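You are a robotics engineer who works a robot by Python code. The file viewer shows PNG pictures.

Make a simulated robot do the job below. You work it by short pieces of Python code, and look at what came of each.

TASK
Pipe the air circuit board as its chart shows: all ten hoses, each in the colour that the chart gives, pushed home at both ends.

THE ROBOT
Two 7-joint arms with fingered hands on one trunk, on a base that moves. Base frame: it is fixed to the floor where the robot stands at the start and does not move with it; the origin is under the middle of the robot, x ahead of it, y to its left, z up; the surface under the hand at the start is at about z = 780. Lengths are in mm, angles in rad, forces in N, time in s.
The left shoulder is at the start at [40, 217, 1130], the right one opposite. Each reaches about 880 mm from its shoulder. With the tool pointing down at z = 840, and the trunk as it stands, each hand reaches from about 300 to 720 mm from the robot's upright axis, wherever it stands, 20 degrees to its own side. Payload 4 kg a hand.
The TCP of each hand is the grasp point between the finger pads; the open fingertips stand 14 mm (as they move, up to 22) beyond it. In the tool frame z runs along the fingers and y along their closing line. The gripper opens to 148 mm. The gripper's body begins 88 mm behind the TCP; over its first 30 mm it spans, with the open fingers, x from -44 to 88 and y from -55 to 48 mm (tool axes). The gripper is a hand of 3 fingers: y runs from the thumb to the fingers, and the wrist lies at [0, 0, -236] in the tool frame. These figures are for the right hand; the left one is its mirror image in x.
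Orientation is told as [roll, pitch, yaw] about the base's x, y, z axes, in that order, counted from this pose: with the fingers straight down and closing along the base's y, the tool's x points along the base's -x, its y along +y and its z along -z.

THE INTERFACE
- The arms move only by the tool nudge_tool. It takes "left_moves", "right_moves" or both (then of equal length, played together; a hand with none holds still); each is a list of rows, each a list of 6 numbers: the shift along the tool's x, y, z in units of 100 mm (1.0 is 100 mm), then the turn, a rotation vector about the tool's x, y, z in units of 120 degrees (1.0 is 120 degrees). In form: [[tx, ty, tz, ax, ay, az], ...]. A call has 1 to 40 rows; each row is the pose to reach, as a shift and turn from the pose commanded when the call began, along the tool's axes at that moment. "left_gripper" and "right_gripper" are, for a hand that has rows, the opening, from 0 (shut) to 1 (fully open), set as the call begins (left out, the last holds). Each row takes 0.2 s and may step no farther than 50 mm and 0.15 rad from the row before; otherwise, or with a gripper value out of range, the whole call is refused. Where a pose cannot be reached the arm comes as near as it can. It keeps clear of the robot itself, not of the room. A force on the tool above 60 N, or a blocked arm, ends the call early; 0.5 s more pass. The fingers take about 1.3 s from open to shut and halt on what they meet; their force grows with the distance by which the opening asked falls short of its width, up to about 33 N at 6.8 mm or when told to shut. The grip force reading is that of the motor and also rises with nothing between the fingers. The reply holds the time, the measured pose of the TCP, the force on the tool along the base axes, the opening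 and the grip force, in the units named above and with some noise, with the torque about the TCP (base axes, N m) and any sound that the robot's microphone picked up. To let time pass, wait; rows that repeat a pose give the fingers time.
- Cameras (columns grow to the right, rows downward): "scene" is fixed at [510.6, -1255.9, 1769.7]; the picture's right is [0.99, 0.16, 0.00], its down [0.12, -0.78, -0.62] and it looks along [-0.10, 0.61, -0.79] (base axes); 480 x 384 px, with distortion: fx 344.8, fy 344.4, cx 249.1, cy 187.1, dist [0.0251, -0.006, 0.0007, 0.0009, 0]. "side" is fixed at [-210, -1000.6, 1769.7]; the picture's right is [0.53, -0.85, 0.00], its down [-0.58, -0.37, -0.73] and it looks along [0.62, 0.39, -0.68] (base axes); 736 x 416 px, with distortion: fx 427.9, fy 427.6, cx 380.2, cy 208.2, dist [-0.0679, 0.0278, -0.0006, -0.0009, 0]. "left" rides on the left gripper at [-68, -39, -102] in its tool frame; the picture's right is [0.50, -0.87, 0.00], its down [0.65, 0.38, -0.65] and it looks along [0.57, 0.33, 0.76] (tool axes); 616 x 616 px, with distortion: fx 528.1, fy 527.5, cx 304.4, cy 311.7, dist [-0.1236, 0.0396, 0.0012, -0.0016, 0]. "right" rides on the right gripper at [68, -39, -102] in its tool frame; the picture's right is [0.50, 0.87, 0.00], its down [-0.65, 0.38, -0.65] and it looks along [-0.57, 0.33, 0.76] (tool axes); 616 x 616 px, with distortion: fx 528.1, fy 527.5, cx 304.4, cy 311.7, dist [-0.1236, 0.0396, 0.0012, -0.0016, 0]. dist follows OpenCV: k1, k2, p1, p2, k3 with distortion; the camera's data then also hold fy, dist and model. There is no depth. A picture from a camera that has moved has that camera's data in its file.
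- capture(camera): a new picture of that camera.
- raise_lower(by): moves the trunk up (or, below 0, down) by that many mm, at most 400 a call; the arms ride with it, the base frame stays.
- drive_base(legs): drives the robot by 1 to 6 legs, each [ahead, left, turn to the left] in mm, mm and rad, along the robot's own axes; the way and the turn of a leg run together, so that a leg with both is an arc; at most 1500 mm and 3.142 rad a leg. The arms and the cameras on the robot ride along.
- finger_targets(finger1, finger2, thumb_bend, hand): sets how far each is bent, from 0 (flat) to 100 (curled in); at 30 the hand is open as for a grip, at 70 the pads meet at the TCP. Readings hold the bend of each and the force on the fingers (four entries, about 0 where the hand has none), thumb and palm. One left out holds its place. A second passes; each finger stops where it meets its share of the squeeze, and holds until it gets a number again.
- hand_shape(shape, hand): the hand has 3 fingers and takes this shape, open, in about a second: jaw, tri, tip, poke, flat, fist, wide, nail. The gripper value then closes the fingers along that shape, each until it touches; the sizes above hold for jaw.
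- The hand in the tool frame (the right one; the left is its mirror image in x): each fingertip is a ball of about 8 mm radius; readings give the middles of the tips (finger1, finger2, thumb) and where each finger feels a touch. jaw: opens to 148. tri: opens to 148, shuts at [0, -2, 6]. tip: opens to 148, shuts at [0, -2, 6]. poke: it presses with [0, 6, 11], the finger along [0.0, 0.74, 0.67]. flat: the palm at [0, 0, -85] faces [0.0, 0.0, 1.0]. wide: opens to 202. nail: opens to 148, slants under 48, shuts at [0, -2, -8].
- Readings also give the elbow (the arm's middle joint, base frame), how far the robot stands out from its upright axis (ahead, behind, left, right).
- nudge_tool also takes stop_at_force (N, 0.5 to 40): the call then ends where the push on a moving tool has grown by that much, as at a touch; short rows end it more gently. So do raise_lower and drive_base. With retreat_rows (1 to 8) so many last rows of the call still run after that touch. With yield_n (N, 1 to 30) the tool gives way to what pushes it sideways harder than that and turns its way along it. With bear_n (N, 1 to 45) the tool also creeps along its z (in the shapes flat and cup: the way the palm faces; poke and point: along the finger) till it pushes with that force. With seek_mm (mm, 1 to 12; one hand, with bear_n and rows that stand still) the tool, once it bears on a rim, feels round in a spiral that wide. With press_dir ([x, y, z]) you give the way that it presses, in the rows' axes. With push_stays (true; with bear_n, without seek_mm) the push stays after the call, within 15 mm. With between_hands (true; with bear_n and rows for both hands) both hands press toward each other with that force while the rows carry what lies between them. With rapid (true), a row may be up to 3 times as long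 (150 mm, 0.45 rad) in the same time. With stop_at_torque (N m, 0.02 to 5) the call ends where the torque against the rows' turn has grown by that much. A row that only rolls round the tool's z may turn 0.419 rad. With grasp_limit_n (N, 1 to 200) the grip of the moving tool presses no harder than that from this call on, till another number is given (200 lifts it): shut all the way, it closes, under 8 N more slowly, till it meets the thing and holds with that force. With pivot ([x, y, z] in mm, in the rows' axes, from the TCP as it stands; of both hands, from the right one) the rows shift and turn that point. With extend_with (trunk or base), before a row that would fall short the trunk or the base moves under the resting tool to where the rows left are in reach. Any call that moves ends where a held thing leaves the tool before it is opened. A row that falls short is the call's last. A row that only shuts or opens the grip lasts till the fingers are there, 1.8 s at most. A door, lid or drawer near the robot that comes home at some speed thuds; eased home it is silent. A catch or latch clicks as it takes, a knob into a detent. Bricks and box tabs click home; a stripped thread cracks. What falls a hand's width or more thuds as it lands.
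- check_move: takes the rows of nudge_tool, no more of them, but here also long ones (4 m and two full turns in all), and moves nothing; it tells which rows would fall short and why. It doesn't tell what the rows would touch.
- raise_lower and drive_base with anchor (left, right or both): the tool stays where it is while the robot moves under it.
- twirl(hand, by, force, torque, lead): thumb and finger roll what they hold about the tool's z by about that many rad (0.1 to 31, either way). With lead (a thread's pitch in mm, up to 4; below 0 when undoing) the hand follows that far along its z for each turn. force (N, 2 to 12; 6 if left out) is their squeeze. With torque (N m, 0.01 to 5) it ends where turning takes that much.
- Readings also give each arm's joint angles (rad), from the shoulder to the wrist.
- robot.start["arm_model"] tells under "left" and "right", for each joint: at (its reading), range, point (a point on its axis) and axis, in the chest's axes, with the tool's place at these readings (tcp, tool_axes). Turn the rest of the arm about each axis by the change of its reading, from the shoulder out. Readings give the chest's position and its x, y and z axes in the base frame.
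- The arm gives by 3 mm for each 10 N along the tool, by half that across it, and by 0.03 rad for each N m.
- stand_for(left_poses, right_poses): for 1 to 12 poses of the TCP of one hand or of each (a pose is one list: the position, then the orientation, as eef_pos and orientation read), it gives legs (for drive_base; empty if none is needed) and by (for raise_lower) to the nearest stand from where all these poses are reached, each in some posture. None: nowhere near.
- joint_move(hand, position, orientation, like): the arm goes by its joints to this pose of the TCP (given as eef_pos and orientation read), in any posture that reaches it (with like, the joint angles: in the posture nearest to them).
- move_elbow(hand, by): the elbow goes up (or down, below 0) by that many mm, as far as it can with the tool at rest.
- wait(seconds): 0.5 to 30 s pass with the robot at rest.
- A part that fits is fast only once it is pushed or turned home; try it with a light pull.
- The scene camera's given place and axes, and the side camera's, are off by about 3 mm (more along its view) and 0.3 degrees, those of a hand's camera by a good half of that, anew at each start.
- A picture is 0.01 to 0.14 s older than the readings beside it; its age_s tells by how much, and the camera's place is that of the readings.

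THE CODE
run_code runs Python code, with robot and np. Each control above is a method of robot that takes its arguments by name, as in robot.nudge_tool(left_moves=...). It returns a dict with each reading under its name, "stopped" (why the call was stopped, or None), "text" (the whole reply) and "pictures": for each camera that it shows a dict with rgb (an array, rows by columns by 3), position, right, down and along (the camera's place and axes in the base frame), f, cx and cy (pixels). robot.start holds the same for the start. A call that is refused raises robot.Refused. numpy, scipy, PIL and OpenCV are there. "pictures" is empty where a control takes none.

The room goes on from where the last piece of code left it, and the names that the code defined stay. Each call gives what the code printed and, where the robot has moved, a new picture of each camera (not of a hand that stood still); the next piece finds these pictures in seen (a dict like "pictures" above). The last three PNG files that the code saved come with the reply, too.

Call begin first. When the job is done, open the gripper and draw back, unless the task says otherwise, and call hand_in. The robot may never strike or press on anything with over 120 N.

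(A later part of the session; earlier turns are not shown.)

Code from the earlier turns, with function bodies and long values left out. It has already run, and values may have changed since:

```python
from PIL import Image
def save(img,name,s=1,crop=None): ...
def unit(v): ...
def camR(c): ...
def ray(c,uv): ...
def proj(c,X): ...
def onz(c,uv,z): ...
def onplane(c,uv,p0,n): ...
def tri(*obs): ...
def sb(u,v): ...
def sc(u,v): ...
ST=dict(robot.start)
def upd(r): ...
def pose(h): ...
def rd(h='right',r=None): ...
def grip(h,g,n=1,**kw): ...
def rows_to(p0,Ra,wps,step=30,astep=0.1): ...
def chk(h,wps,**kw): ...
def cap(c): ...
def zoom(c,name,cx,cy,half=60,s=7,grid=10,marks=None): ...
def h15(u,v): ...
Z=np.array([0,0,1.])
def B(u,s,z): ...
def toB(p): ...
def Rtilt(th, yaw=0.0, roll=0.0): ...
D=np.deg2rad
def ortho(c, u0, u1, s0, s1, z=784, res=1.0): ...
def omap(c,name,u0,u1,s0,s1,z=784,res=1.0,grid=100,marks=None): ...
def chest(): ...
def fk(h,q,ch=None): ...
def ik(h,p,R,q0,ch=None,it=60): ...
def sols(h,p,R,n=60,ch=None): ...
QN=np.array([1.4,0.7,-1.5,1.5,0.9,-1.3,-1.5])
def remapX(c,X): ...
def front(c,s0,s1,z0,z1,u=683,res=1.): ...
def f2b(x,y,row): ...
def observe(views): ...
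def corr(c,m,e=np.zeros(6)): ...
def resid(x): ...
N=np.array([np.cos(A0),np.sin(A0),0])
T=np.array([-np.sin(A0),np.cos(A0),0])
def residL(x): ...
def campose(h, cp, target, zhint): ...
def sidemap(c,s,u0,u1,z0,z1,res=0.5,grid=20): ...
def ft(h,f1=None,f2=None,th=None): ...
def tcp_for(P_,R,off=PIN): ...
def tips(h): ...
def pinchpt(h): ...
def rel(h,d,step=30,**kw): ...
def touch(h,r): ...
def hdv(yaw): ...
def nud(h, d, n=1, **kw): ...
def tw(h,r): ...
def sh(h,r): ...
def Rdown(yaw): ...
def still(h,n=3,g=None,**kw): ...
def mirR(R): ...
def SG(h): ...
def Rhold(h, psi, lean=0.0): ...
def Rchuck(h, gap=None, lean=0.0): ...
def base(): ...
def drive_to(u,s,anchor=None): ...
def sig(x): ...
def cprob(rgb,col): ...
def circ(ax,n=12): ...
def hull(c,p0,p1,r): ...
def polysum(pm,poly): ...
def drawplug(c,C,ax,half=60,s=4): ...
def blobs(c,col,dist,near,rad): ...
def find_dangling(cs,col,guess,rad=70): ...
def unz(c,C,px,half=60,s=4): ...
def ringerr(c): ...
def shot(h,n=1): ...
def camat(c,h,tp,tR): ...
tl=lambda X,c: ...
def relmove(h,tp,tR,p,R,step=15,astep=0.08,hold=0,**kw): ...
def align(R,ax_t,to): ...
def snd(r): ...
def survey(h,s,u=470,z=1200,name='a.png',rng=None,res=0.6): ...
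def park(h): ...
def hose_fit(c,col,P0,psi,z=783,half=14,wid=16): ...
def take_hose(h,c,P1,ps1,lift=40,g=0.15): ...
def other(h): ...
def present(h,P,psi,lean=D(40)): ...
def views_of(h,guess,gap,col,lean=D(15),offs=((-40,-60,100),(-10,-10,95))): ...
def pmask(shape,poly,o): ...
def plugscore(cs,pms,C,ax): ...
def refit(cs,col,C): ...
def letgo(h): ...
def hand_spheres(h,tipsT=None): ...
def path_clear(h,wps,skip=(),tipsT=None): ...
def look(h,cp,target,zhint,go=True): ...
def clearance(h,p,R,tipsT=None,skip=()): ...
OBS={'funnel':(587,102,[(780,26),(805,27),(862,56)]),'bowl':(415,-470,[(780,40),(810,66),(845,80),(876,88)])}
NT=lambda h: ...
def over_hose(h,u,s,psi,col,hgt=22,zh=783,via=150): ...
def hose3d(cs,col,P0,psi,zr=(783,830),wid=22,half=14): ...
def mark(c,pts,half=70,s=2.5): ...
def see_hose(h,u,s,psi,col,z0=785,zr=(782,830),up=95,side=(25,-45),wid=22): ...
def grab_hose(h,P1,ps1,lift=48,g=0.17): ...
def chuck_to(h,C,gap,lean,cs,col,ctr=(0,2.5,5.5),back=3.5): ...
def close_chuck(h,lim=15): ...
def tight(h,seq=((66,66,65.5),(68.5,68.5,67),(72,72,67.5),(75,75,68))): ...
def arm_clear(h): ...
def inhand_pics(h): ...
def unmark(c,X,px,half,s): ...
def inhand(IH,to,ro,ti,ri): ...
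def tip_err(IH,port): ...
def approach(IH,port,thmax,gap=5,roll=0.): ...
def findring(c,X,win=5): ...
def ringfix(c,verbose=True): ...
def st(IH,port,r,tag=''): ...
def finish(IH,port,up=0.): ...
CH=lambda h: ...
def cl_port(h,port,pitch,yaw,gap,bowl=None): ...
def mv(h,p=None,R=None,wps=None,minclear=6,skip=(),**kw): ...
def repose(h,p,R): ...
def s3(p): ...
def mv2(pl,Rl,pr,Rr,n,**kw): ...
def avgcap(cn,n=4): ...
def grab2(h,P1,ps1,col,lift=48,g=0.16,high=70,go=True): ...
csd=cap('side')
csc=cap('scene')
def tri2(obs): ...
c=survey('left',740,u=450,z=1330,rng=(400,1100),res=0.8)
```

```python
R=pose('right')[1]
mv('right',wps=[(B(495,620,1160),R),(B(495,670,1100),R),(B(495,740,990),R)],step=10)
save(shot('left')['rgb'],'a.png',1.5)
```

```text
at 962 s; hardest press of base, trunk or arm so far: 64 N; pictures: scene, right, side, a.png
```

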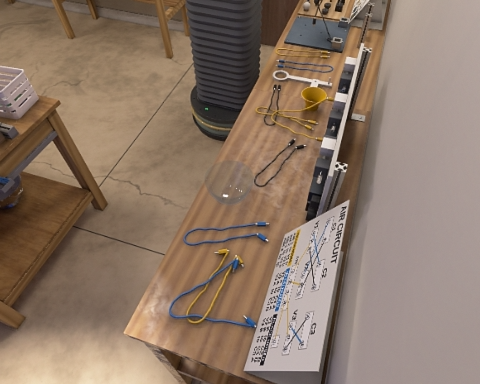

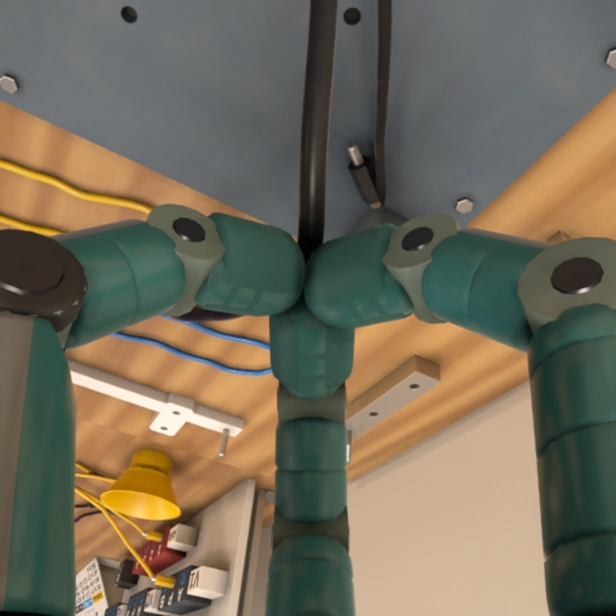

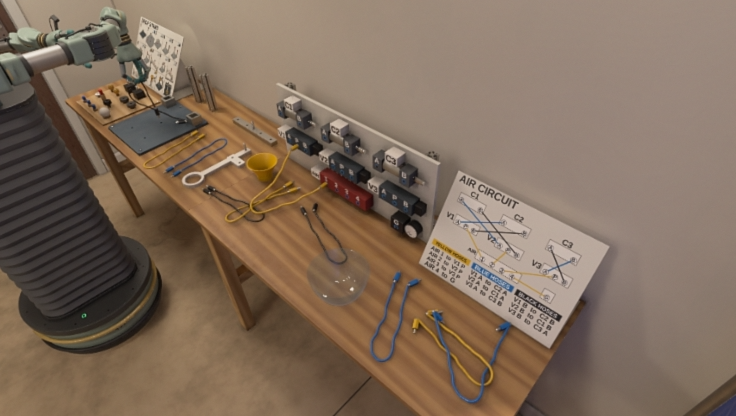

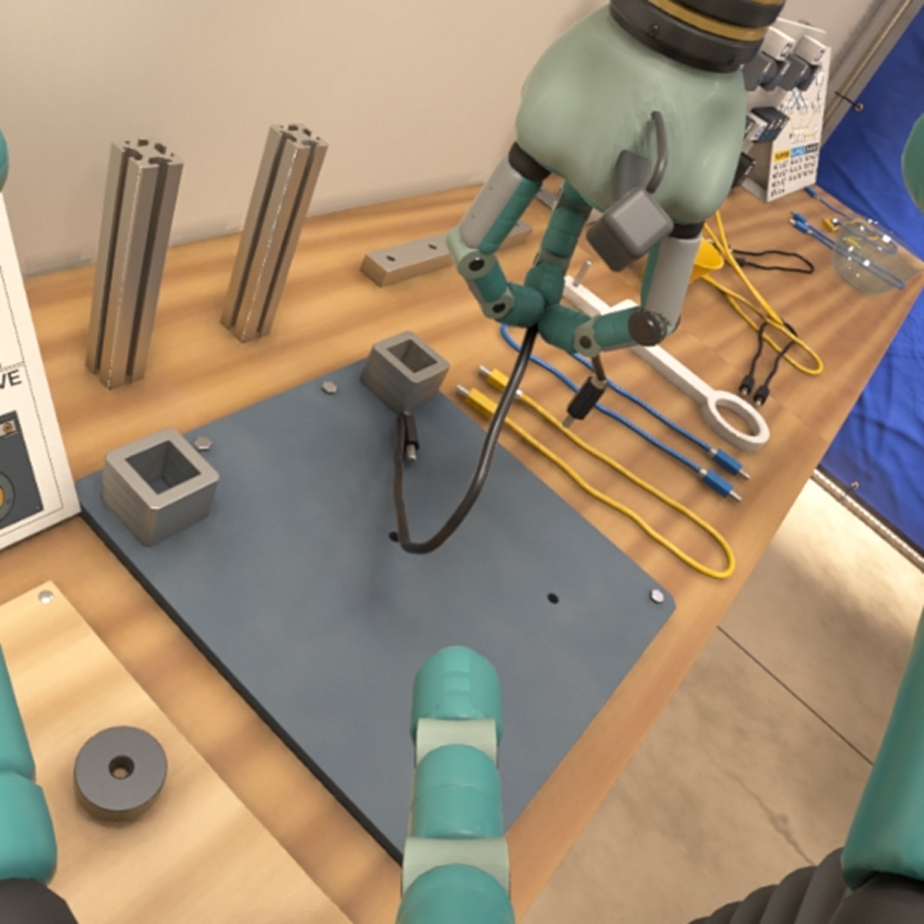

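```python
R=Rhold('right',D(-90))
mv('right',wps=[(B(490,755,880),R),(B(490,760,812),R)],step=10)
r=nud('right',-20*Z,10,stop_at_force=2);print(pose('right')[0][2],r['stopped'])
nud('right',3*Z,1)
grip('right',0.22,5)
nud('right',40*Z,5);nud('right',130*Z,6)
save(shot('left')['rgb'],'a.png',1.5)
```

```text
795.3 stopped in row 10 (right hand): the force on the tool changed by as much as was asked; the commanded pose now lies on the row's line, as far along as the tool got
at 976 s; hardest press of base, trunk or arm so far: 64 N; pictures: scene, right, side, a.png
```

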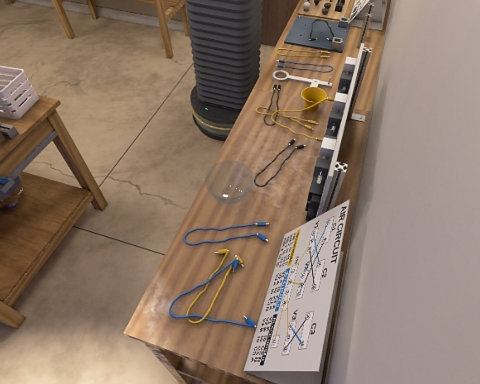

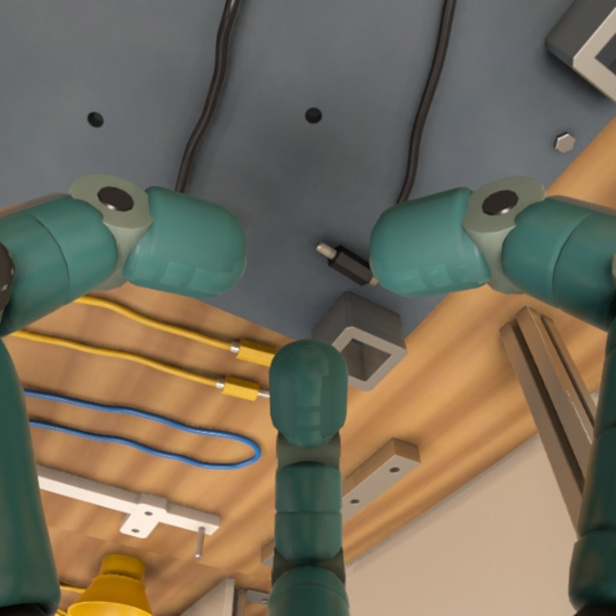

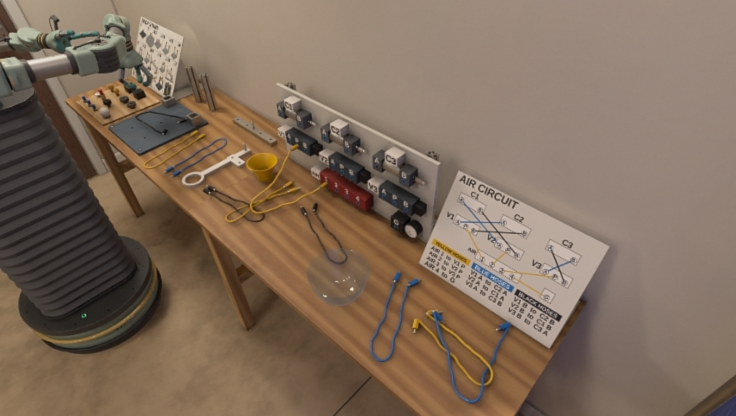

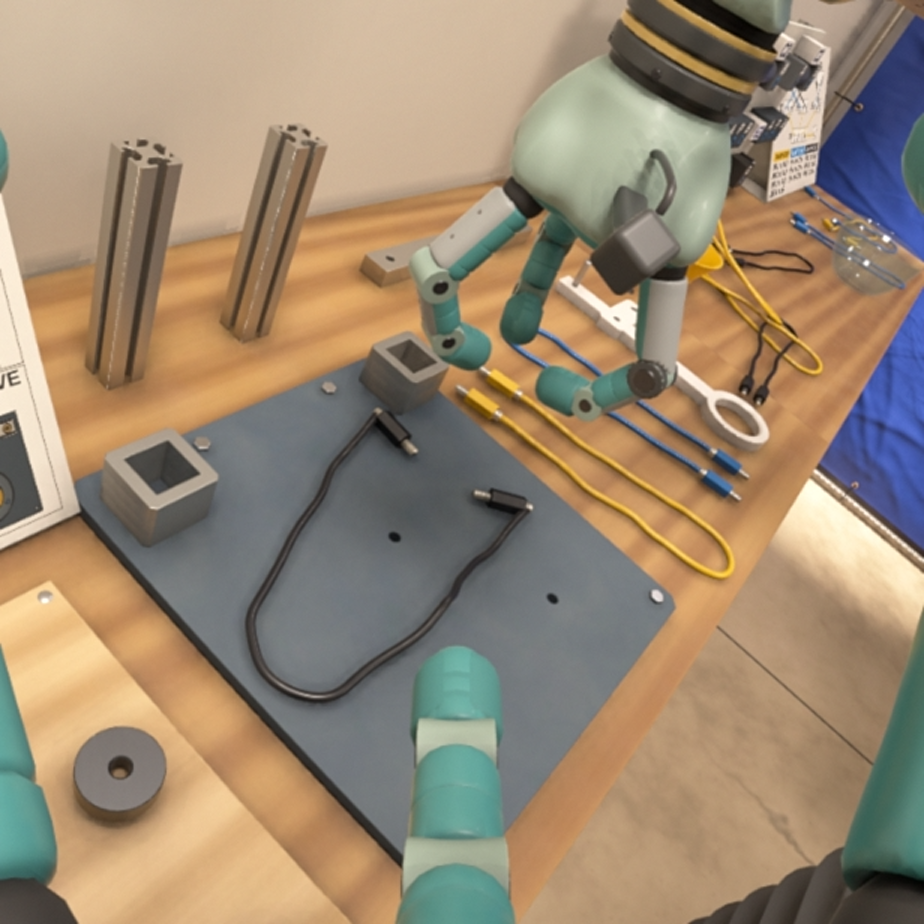

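```python
upd(robot.hand_shape(shape='jaw',hand='right'))
mv('right',B(450,520,1130),Rtilt(D(35)))
mv('left',B(440,980,1130),Rtilt(D(35)))
drive_to(-62,-60)
r=upd(robot.raise_lower(by=-100));print(ST['trunk travel left (down, up)'],ST['chest position'])
c=survey('left',40,u=450,z=1200,rng=(-280,320),res=0.55)
```

```text
base (array([-63.194, -59.601]), np.float64(-0.016454197227122797)) None
[-322.0, 184.0] [-68.0, -49.2, 1149.7]
at 999 s; hardest press of base, trunk or arm so far: 64 N; pictures: scene, right, left, side, a.png
```

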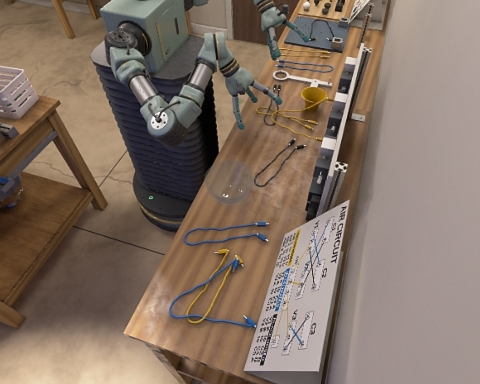

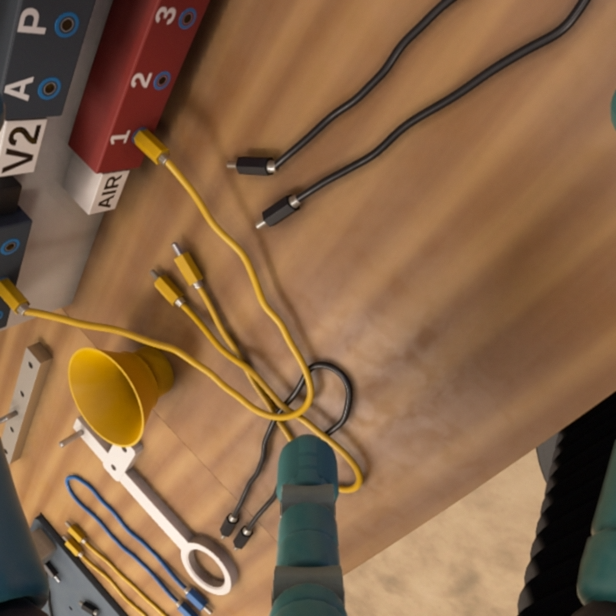

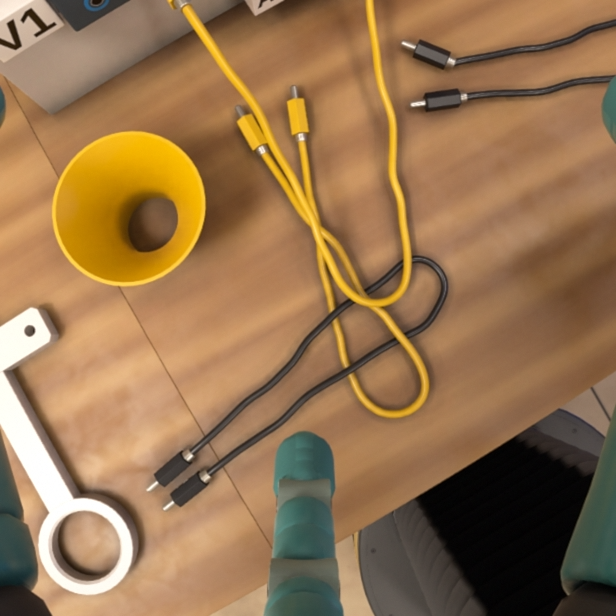

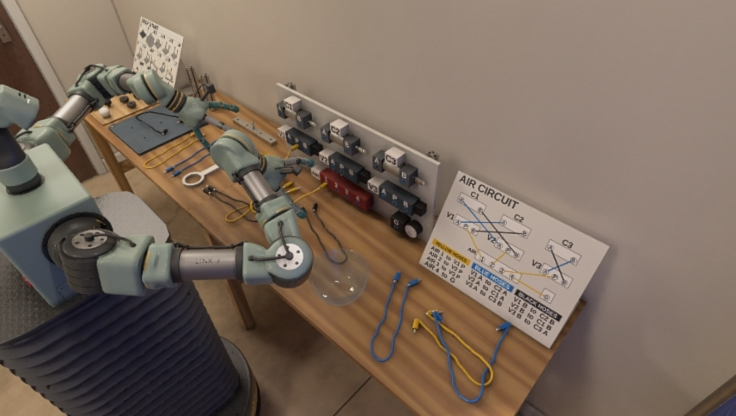

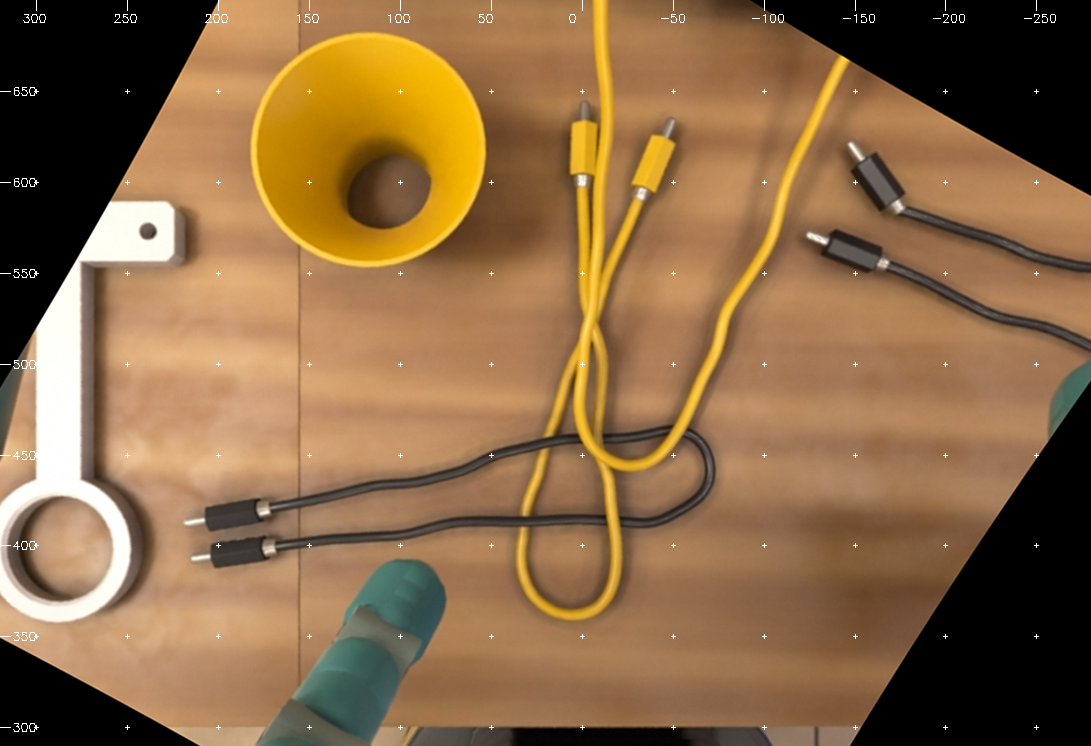

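```python
for psi in (0,170,180,-170,-150):
    Rg=Rhold('right',D(psi));print(psi,'thumb',(-Rg[:,1]@N).round(2),(-Rg[:,1]@T).round(2),chk('right',[(B(436,-70,930),Rg),(B(436,-70,790),Rg),(B(436,-230,800),Rg)]).split('\n')[0][:200])
print(ST['right_joint angles'],ST['left_joint angles'])
print(QN)
```

```text
0 thumb 0.0 -1.0 right hand would fall short: row 13, 14, 15, 16, 17, 18 (row 13: the arm would meet the other arm; short by 35.0 mm and 0.0 rad; another posture of the arm reaches the last pose; with extend_with the 
170 thumb 0.17 0.98 right hand would fall short: row 12, 13, 14, 15, 16 (row 12: the arm would meet the other arm; short by 34.0 mm and 0.0 rad; another posture of the arm reaches the last pose; with extend_with the robo
180 thumb 0.0 1.0 right hand would fall short: row 13, 14, 15, 16, 17 (row 13: the arm would meet the other arm; short by 34.0 mm and 0.0 rad; another posture of the arm reaches the last pose; with extend_with the robo
-170 thumb -0.17 0.98 right hand would fall short: row 15, 16, 17, 18, 19 (row 15: the arm would meet the other arm; short by 34.0 mm and 0.0 rad; another posture of the arm reaches the last pose; with extend_with the robo
-150 thumb -0.5 0.87 right hand would fall short: row 17, 18, 19, 20, 21, 22, 23, 24 (row 17: the arm would meet the other arm; short by 35.0 mm and 0.0 rad; another posture of the arm reaches the last pose; with extend_w
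[1.314, 0.754, -0.946, 2.238, 1.962, -2.386, -1.047] [1.679, 0.763, -1.36, 2.208, 1.641, -1.571, -2.761]
[ 1.4  0.7 -1.5  1.5  0.9 -1.3 -1.5]
at 999 s; hardest press of base, trunk or arm so far: 64 N; pictures: scene, side
```

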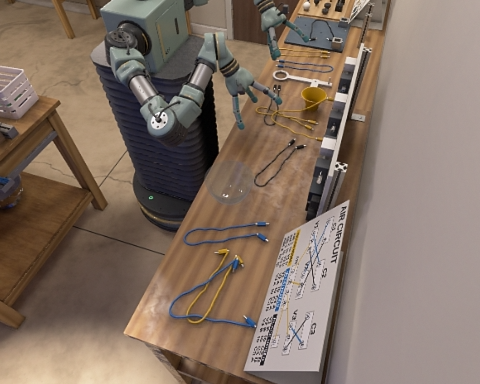

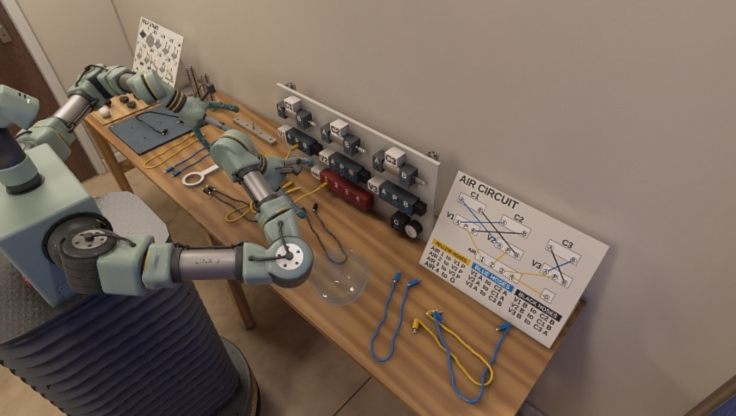

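```python
c_sv=c
mv('left',B(440,260,1060),Rhold('left',D(-90)))
for psi in (0,170,180,-170,-150):
    Rg=Rhold('right',D(psi));print(psi,chk('right',[(B(436,-70,930),Rg),(B(436,-70,790),Rg),(B(436,-230,800),Rg)]).split('\n')[0][:200])
```

```text
0 every row is in reach
170 every row is in reach
180 every row is in reach
-170 every row is in reach
-150 right hand would fall short: row 20, 21, 22, 23, 24 (row 20: joint 6, 7 at its end (1 is at the shoulder); short by 13.0 mm and 0.0 rad; another posture of the arm reaches the last pose; with extend_w
at 1003 s; hardest press of base, trunk or arm so far: 64 N; pictures: scene, left, side
```

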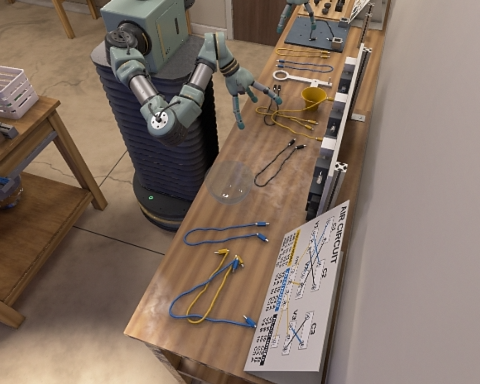

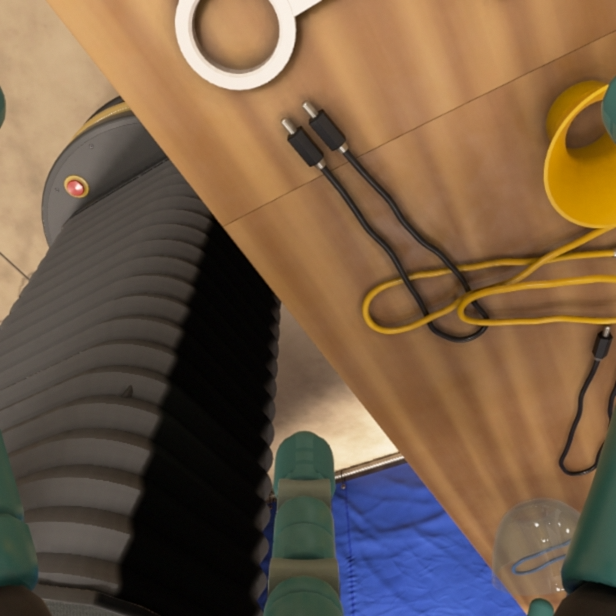

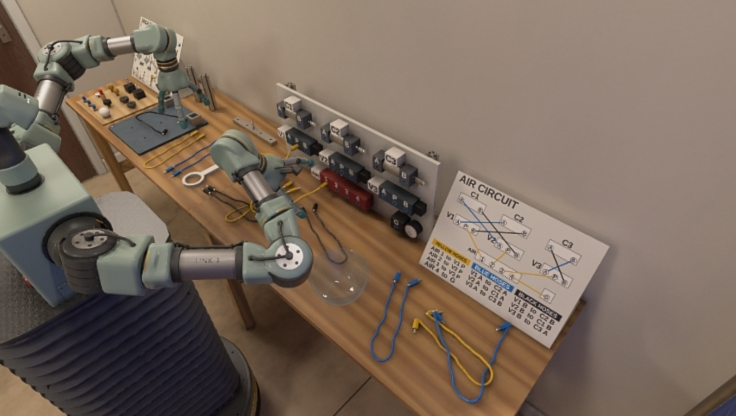

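```python
P1,ps1,pit,q=see_hose('right',432,-68,D(160),'k',z0=784,zr=(782,795),wid=8)
```

```text
hose [432.2 -67.3 781.9] psi 159 pitch -23 q 0.39
at 1009 s; hardest press of base, trunk or arm so far: 64 N; pictures: scene, right, side, a.png
```

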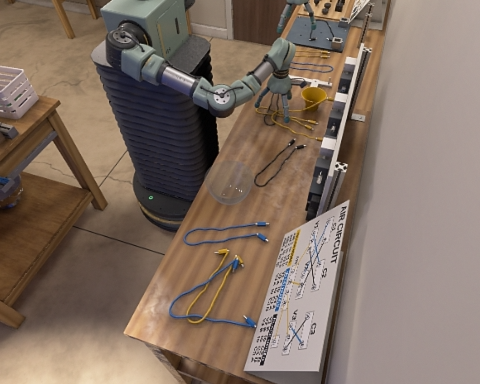

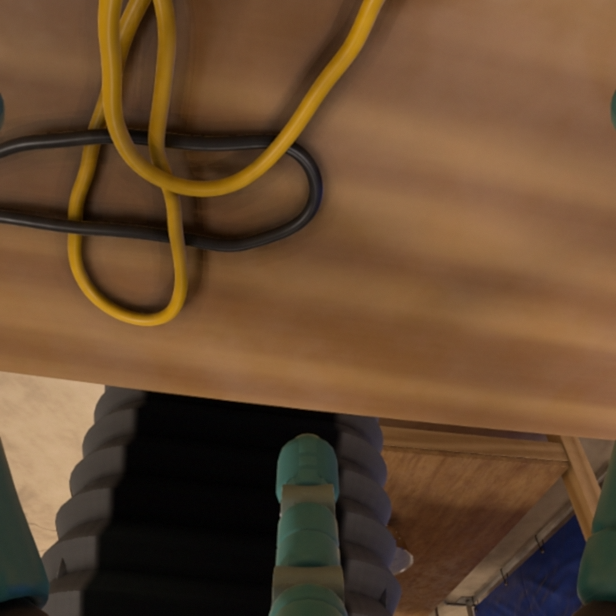

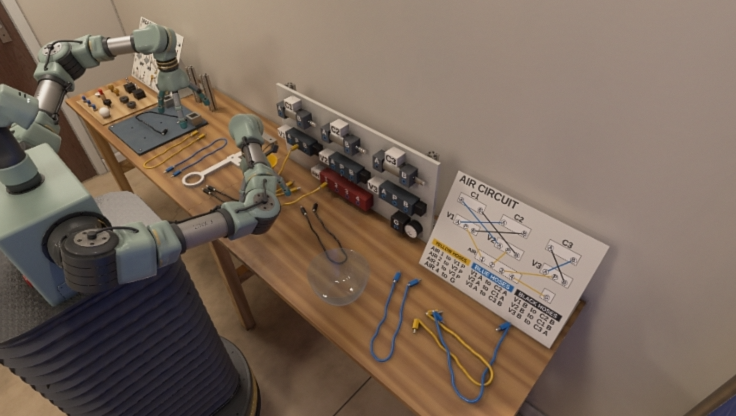

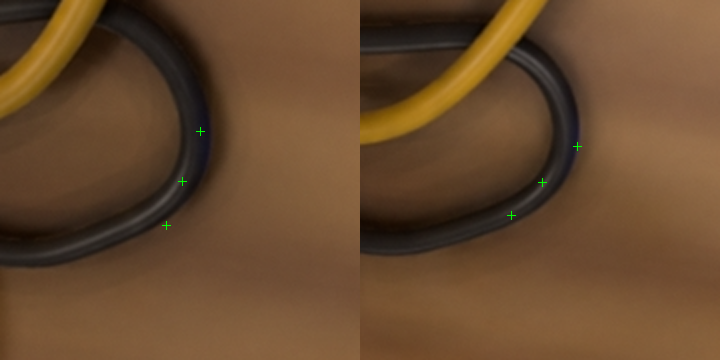

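```python
P1=B(431,-66.5,784)
ok=grab2('right',P1,D(155),'k',lift=10,g=0.14)
if ok and ST['right_gripper_width']>0.2:
    r=nud('right',-60*T-10*N,10);r=nud('right',-60*T-10*N,10);print(r['stopped'],ST['right_gripper_width'])
    c=shot('left');omap(c,'a.png',300,680,-280,250,z=785,res=0.6,grid=50)
```

```text
fine [-0.3 -0.7 -0. ] 0.37
shut w 0.9 [73.0, 74.0, 63.0] z 782.2
lifted w 0.7 None []
None 0.6
at 1027 s; hardest press of base, trunk or arm so far: 64 N; pictures: scene, right, side, b.png, a.png
```

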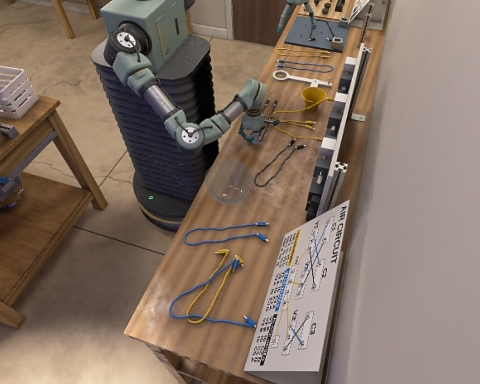

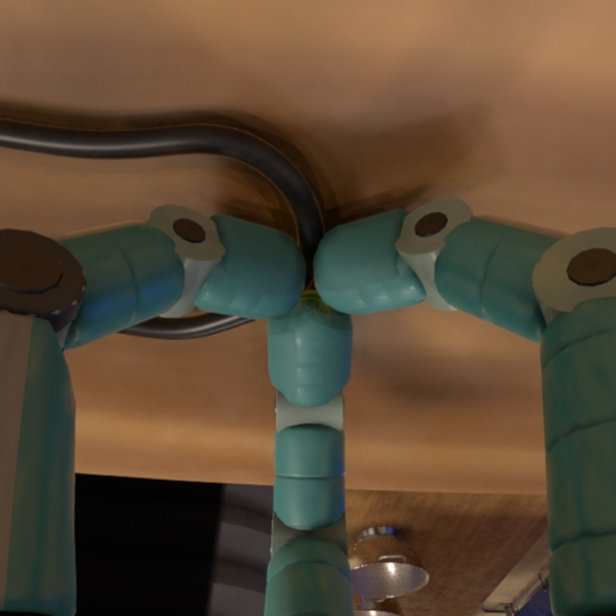

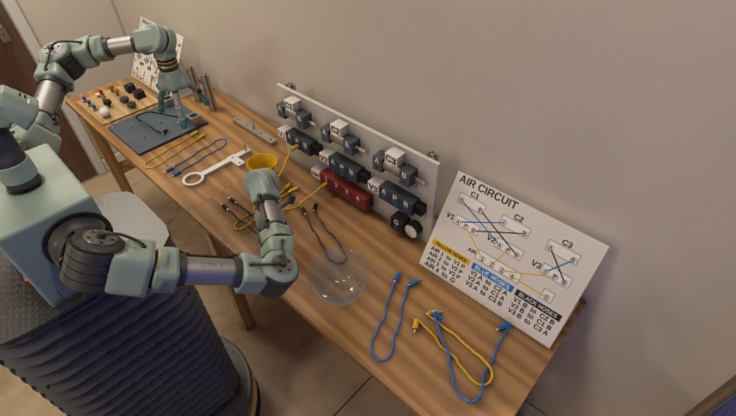

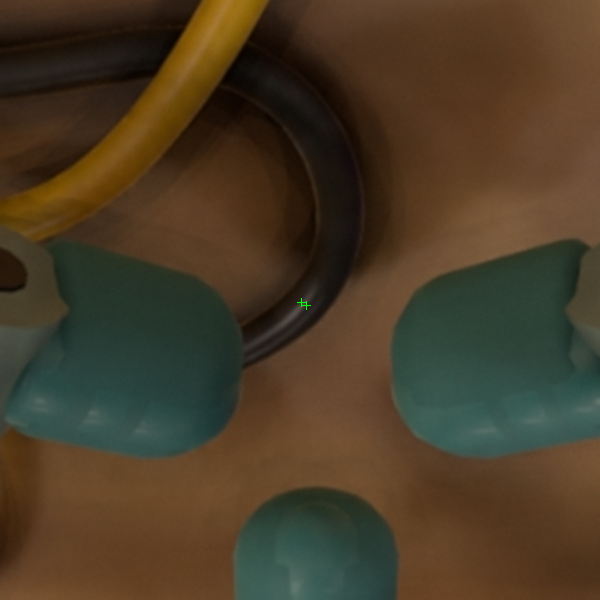

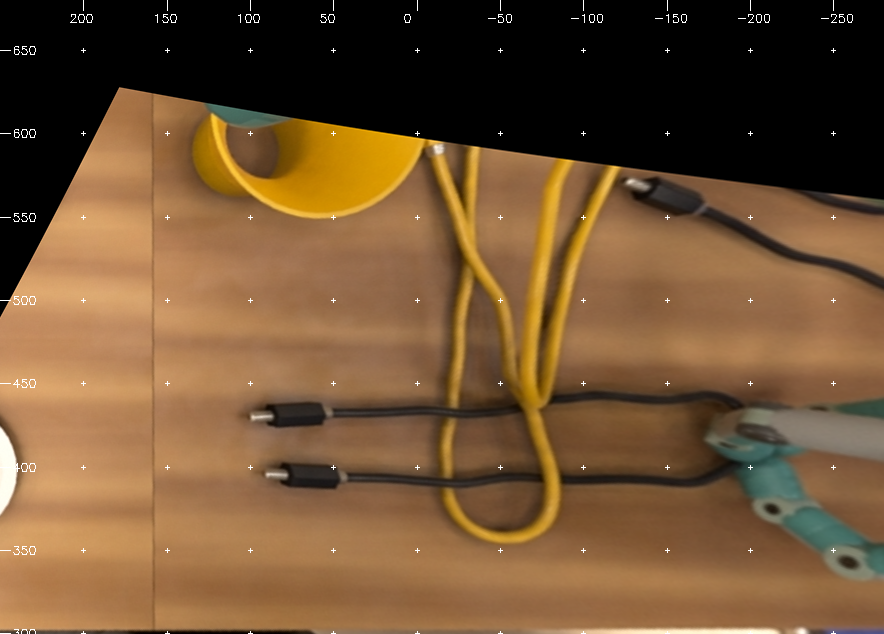

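```python
r=nud('right',-30*T,6)
upd(robot.hand_shape(shape='nail',hand='left'));grip('left',0.45,3)
Rg=Rhold('left',D(-90))
cs=[]
for p in (B(372,20,900),B(335,10,890)):
    mv('left',p,Rg,hold=2);cs.append(shot('left'))
Image.fromarray(np.hstack([omap(c,None,310,470,-160,60,z=785,res=0.35,grid=20) for c in cs])).save('a.png')
```

```text
at 1035 s; hardest press of base, trunk or arm so far: 64 N; pictures: scene, right, left, side, a.png
```

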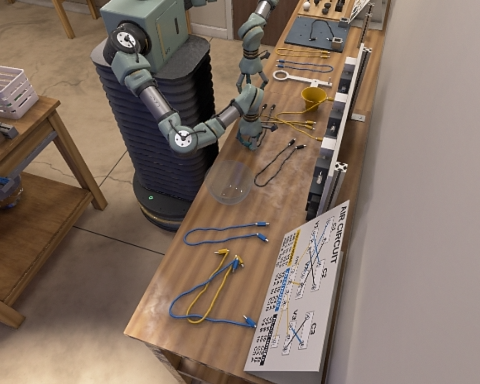

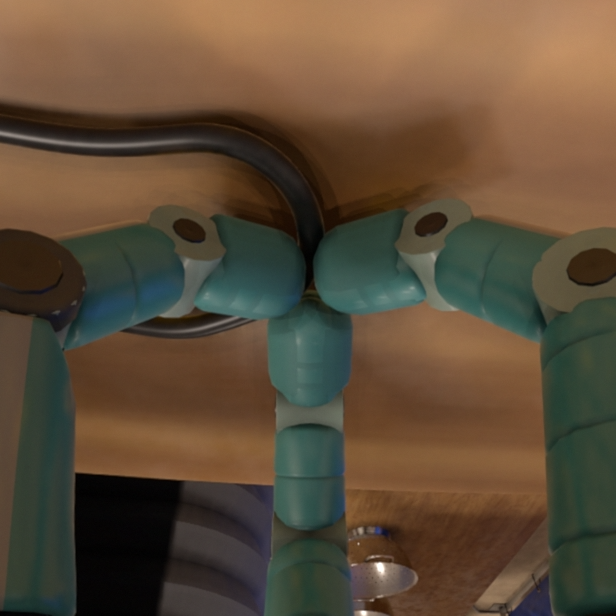

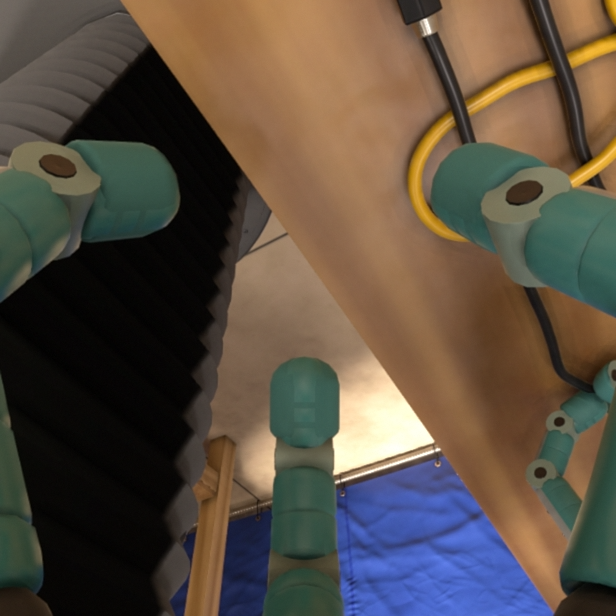

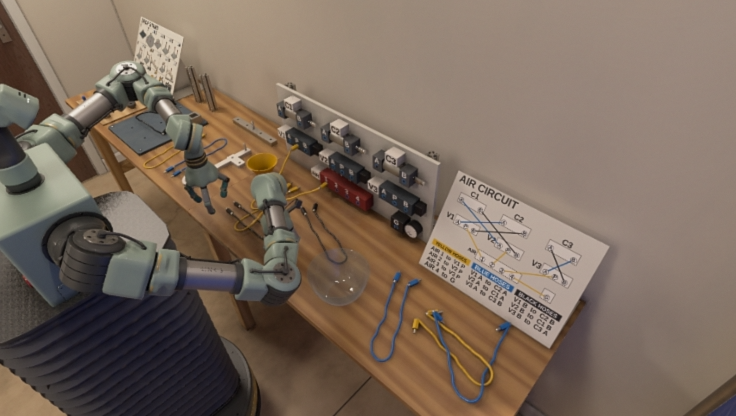

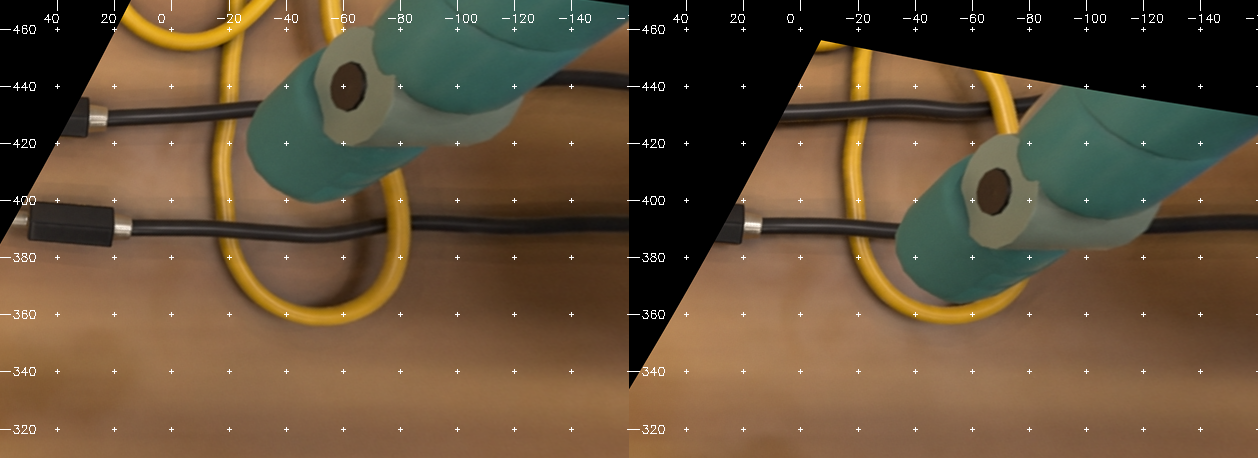

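```python
P1,ps1,pit,q=hose3d(cs,'y',B(360,-50,783),D(-90),zr=(782,805),wid=8,half=7)
print(toB(P1).round(1),np.rad2deg(ps1),pit,q)
P1=B(360,-50,P1[2])
ok=grab2('left',P1,D(-90),'y',lift=12,g=0.13)
```

```text
[360.8 -50.  789.5] -90.15231320287175 -0.2835862541356343 0.5467052466202332
fine [ 0.4 -0.  -0. ] 0.73
shut w 0.1 [73.0, 73.0, 63.0] z 784.4
lifted w 0.1 None []
at 1045 s; hardest press of base, trunk or arm so far: 64 N; pictures: scene, left, side, b.png
```

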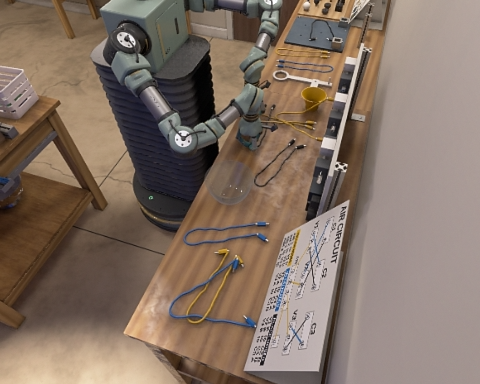

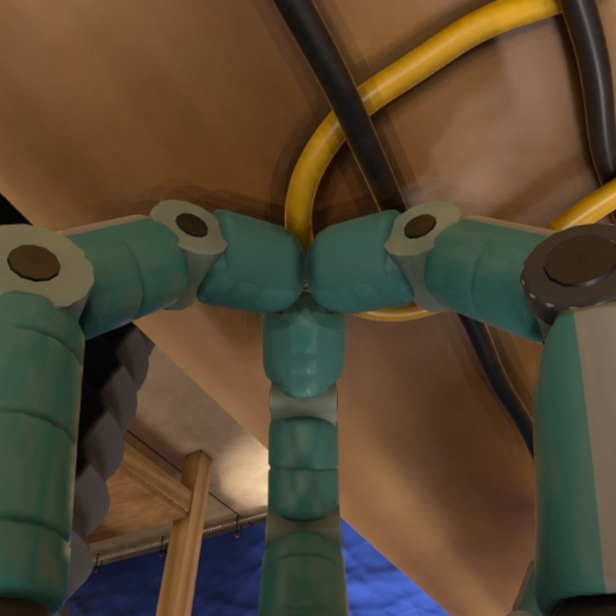

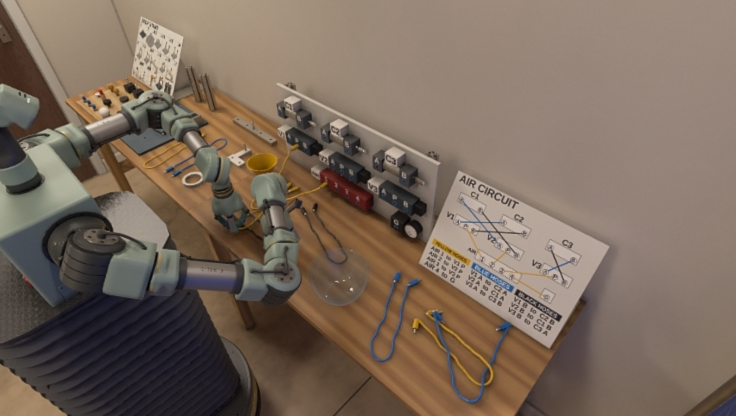

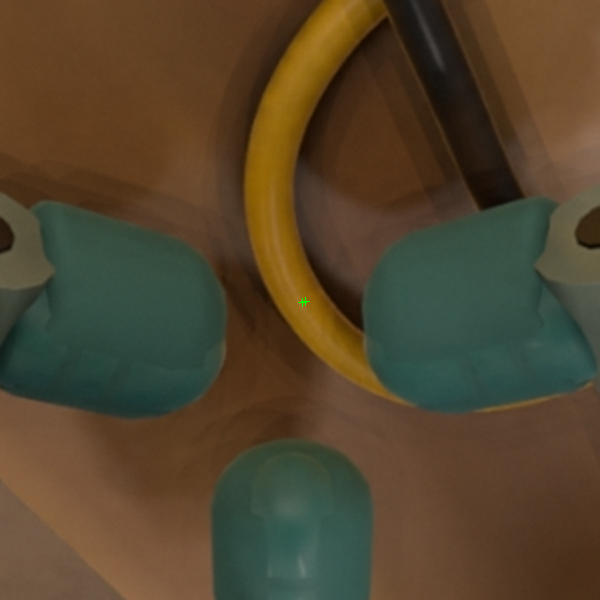

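```python
pl,Rl=pose('left');pr,Rr=pose('right')
r=mv2(pl+45*T,None,pr-45*T+10*Z,None,15);print(r['stopped'],ST['left_gripper_width'],ST['right_gripper_width'],ST['left_ft_force'],ST['right_ft_force'])
save(shot('left')['rgb'],'a.png',1)
pl,Rl=pose('left');pr,Rr=pose('right')
if not r['stopped']:
    r=mv2(pl+35*T,None,pr-25*T+45*Z+20*N,None,15);print(r['stopped'],ST['left_gripper_width'],ST['right_gripper_width'],ST['left_ft_force'],ST['right_ft_force'])
save(avgcap('scene')['rgb'],'c.png',7,crop=(220,70,340,190))
```

```text
None 0.1 0.6 [-0.7, -0.3, -0.1] [-0.1, 0.7, 0.5]
None 0.1 0.6 [0.7, 0.0, 0.7] [0.3, -0.5, -0.1]
at 1053 s; hardest press of base, trunk or arm so far: 64 N; pictures: scene, right, left, side, a.png, c.png
```

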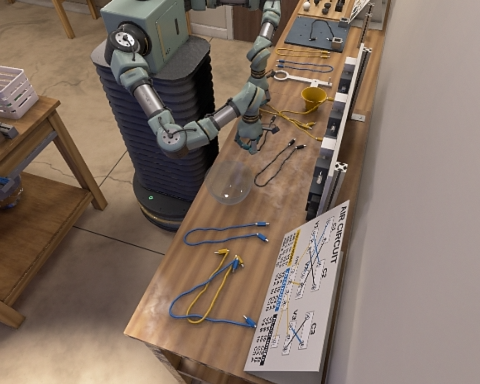

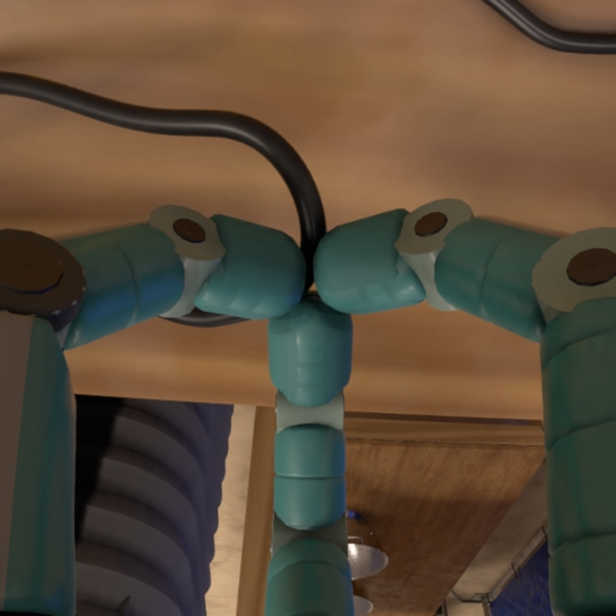

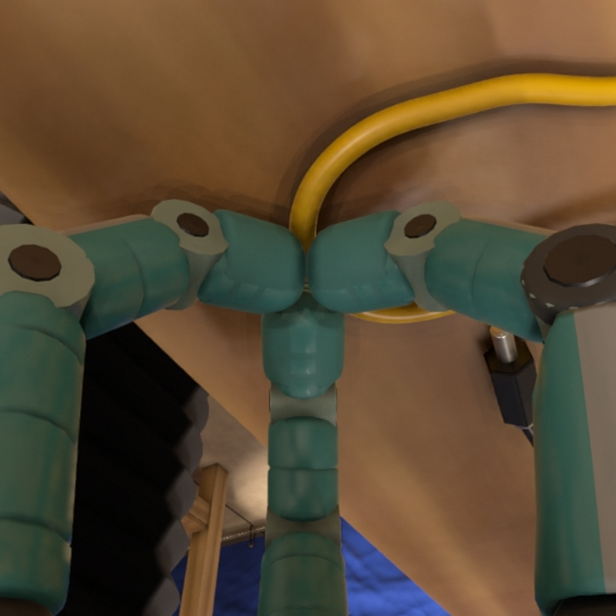

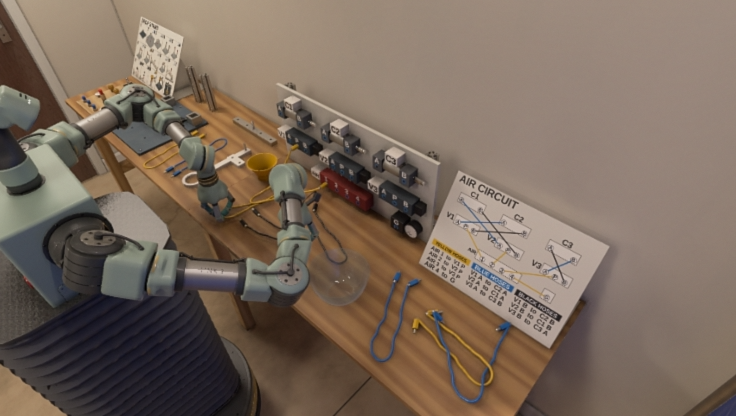

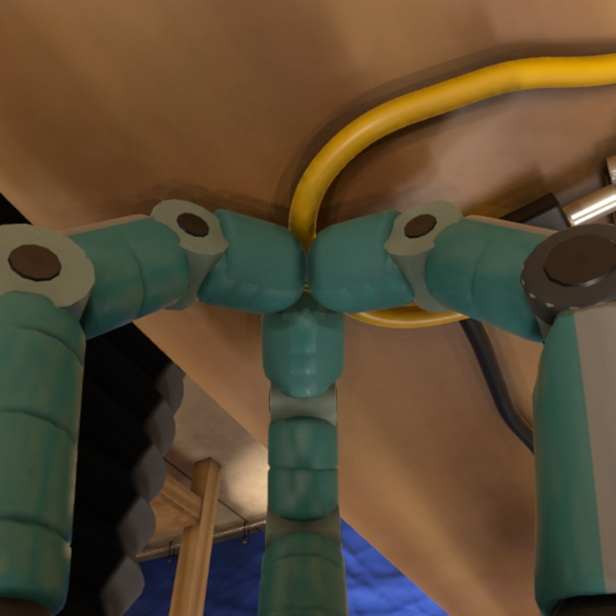

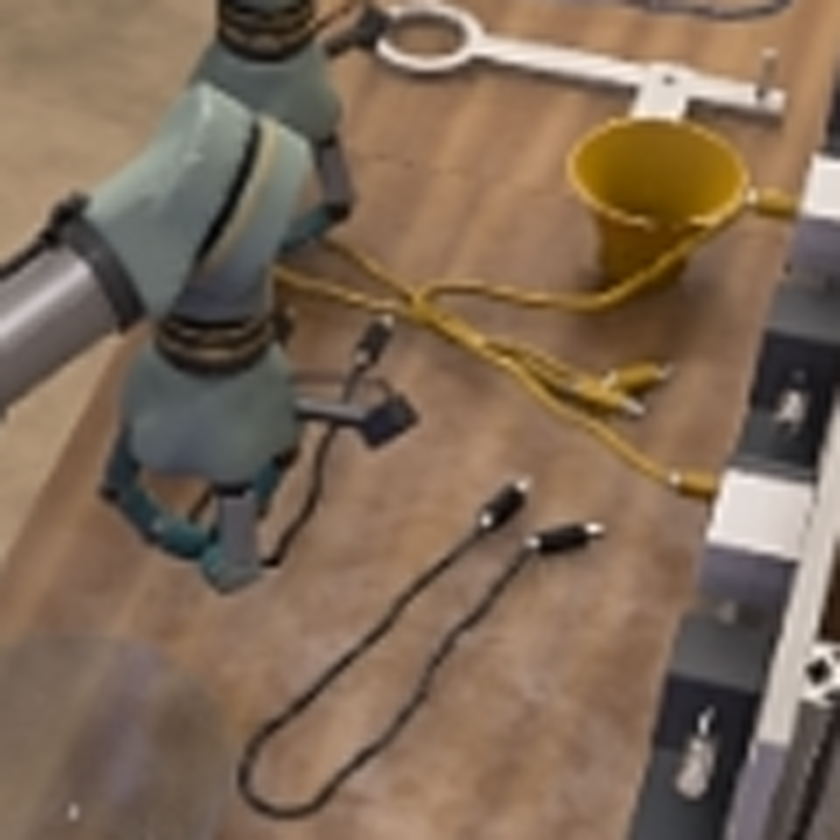

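```python
pr,Rr=pose('right')
mv('right',wps=[(B(440,-280,950),Rr),(B(440,-260,1130),Rr)],step=12)
Rl=pose('left')[1]
w=[(B(345,60,830),Rhold('left',D(-100))),(B(320,120,920),Rhold('left',D(-115))),(B(330,150,1000),Rhold('left',D(-130)))]
print(chk('left',w).split('\n')[0])
mv('left',wps=w,step=10,astep=0.05)
save(avgcap('scene')['rgb'],'c.png',6,crop=(200,30,350,190))
```

```text
every row is in reach
at 1065 s; hardest press of base, trunk or arm so far: 64 N; pictures: scene, right, left, side, c.png
```

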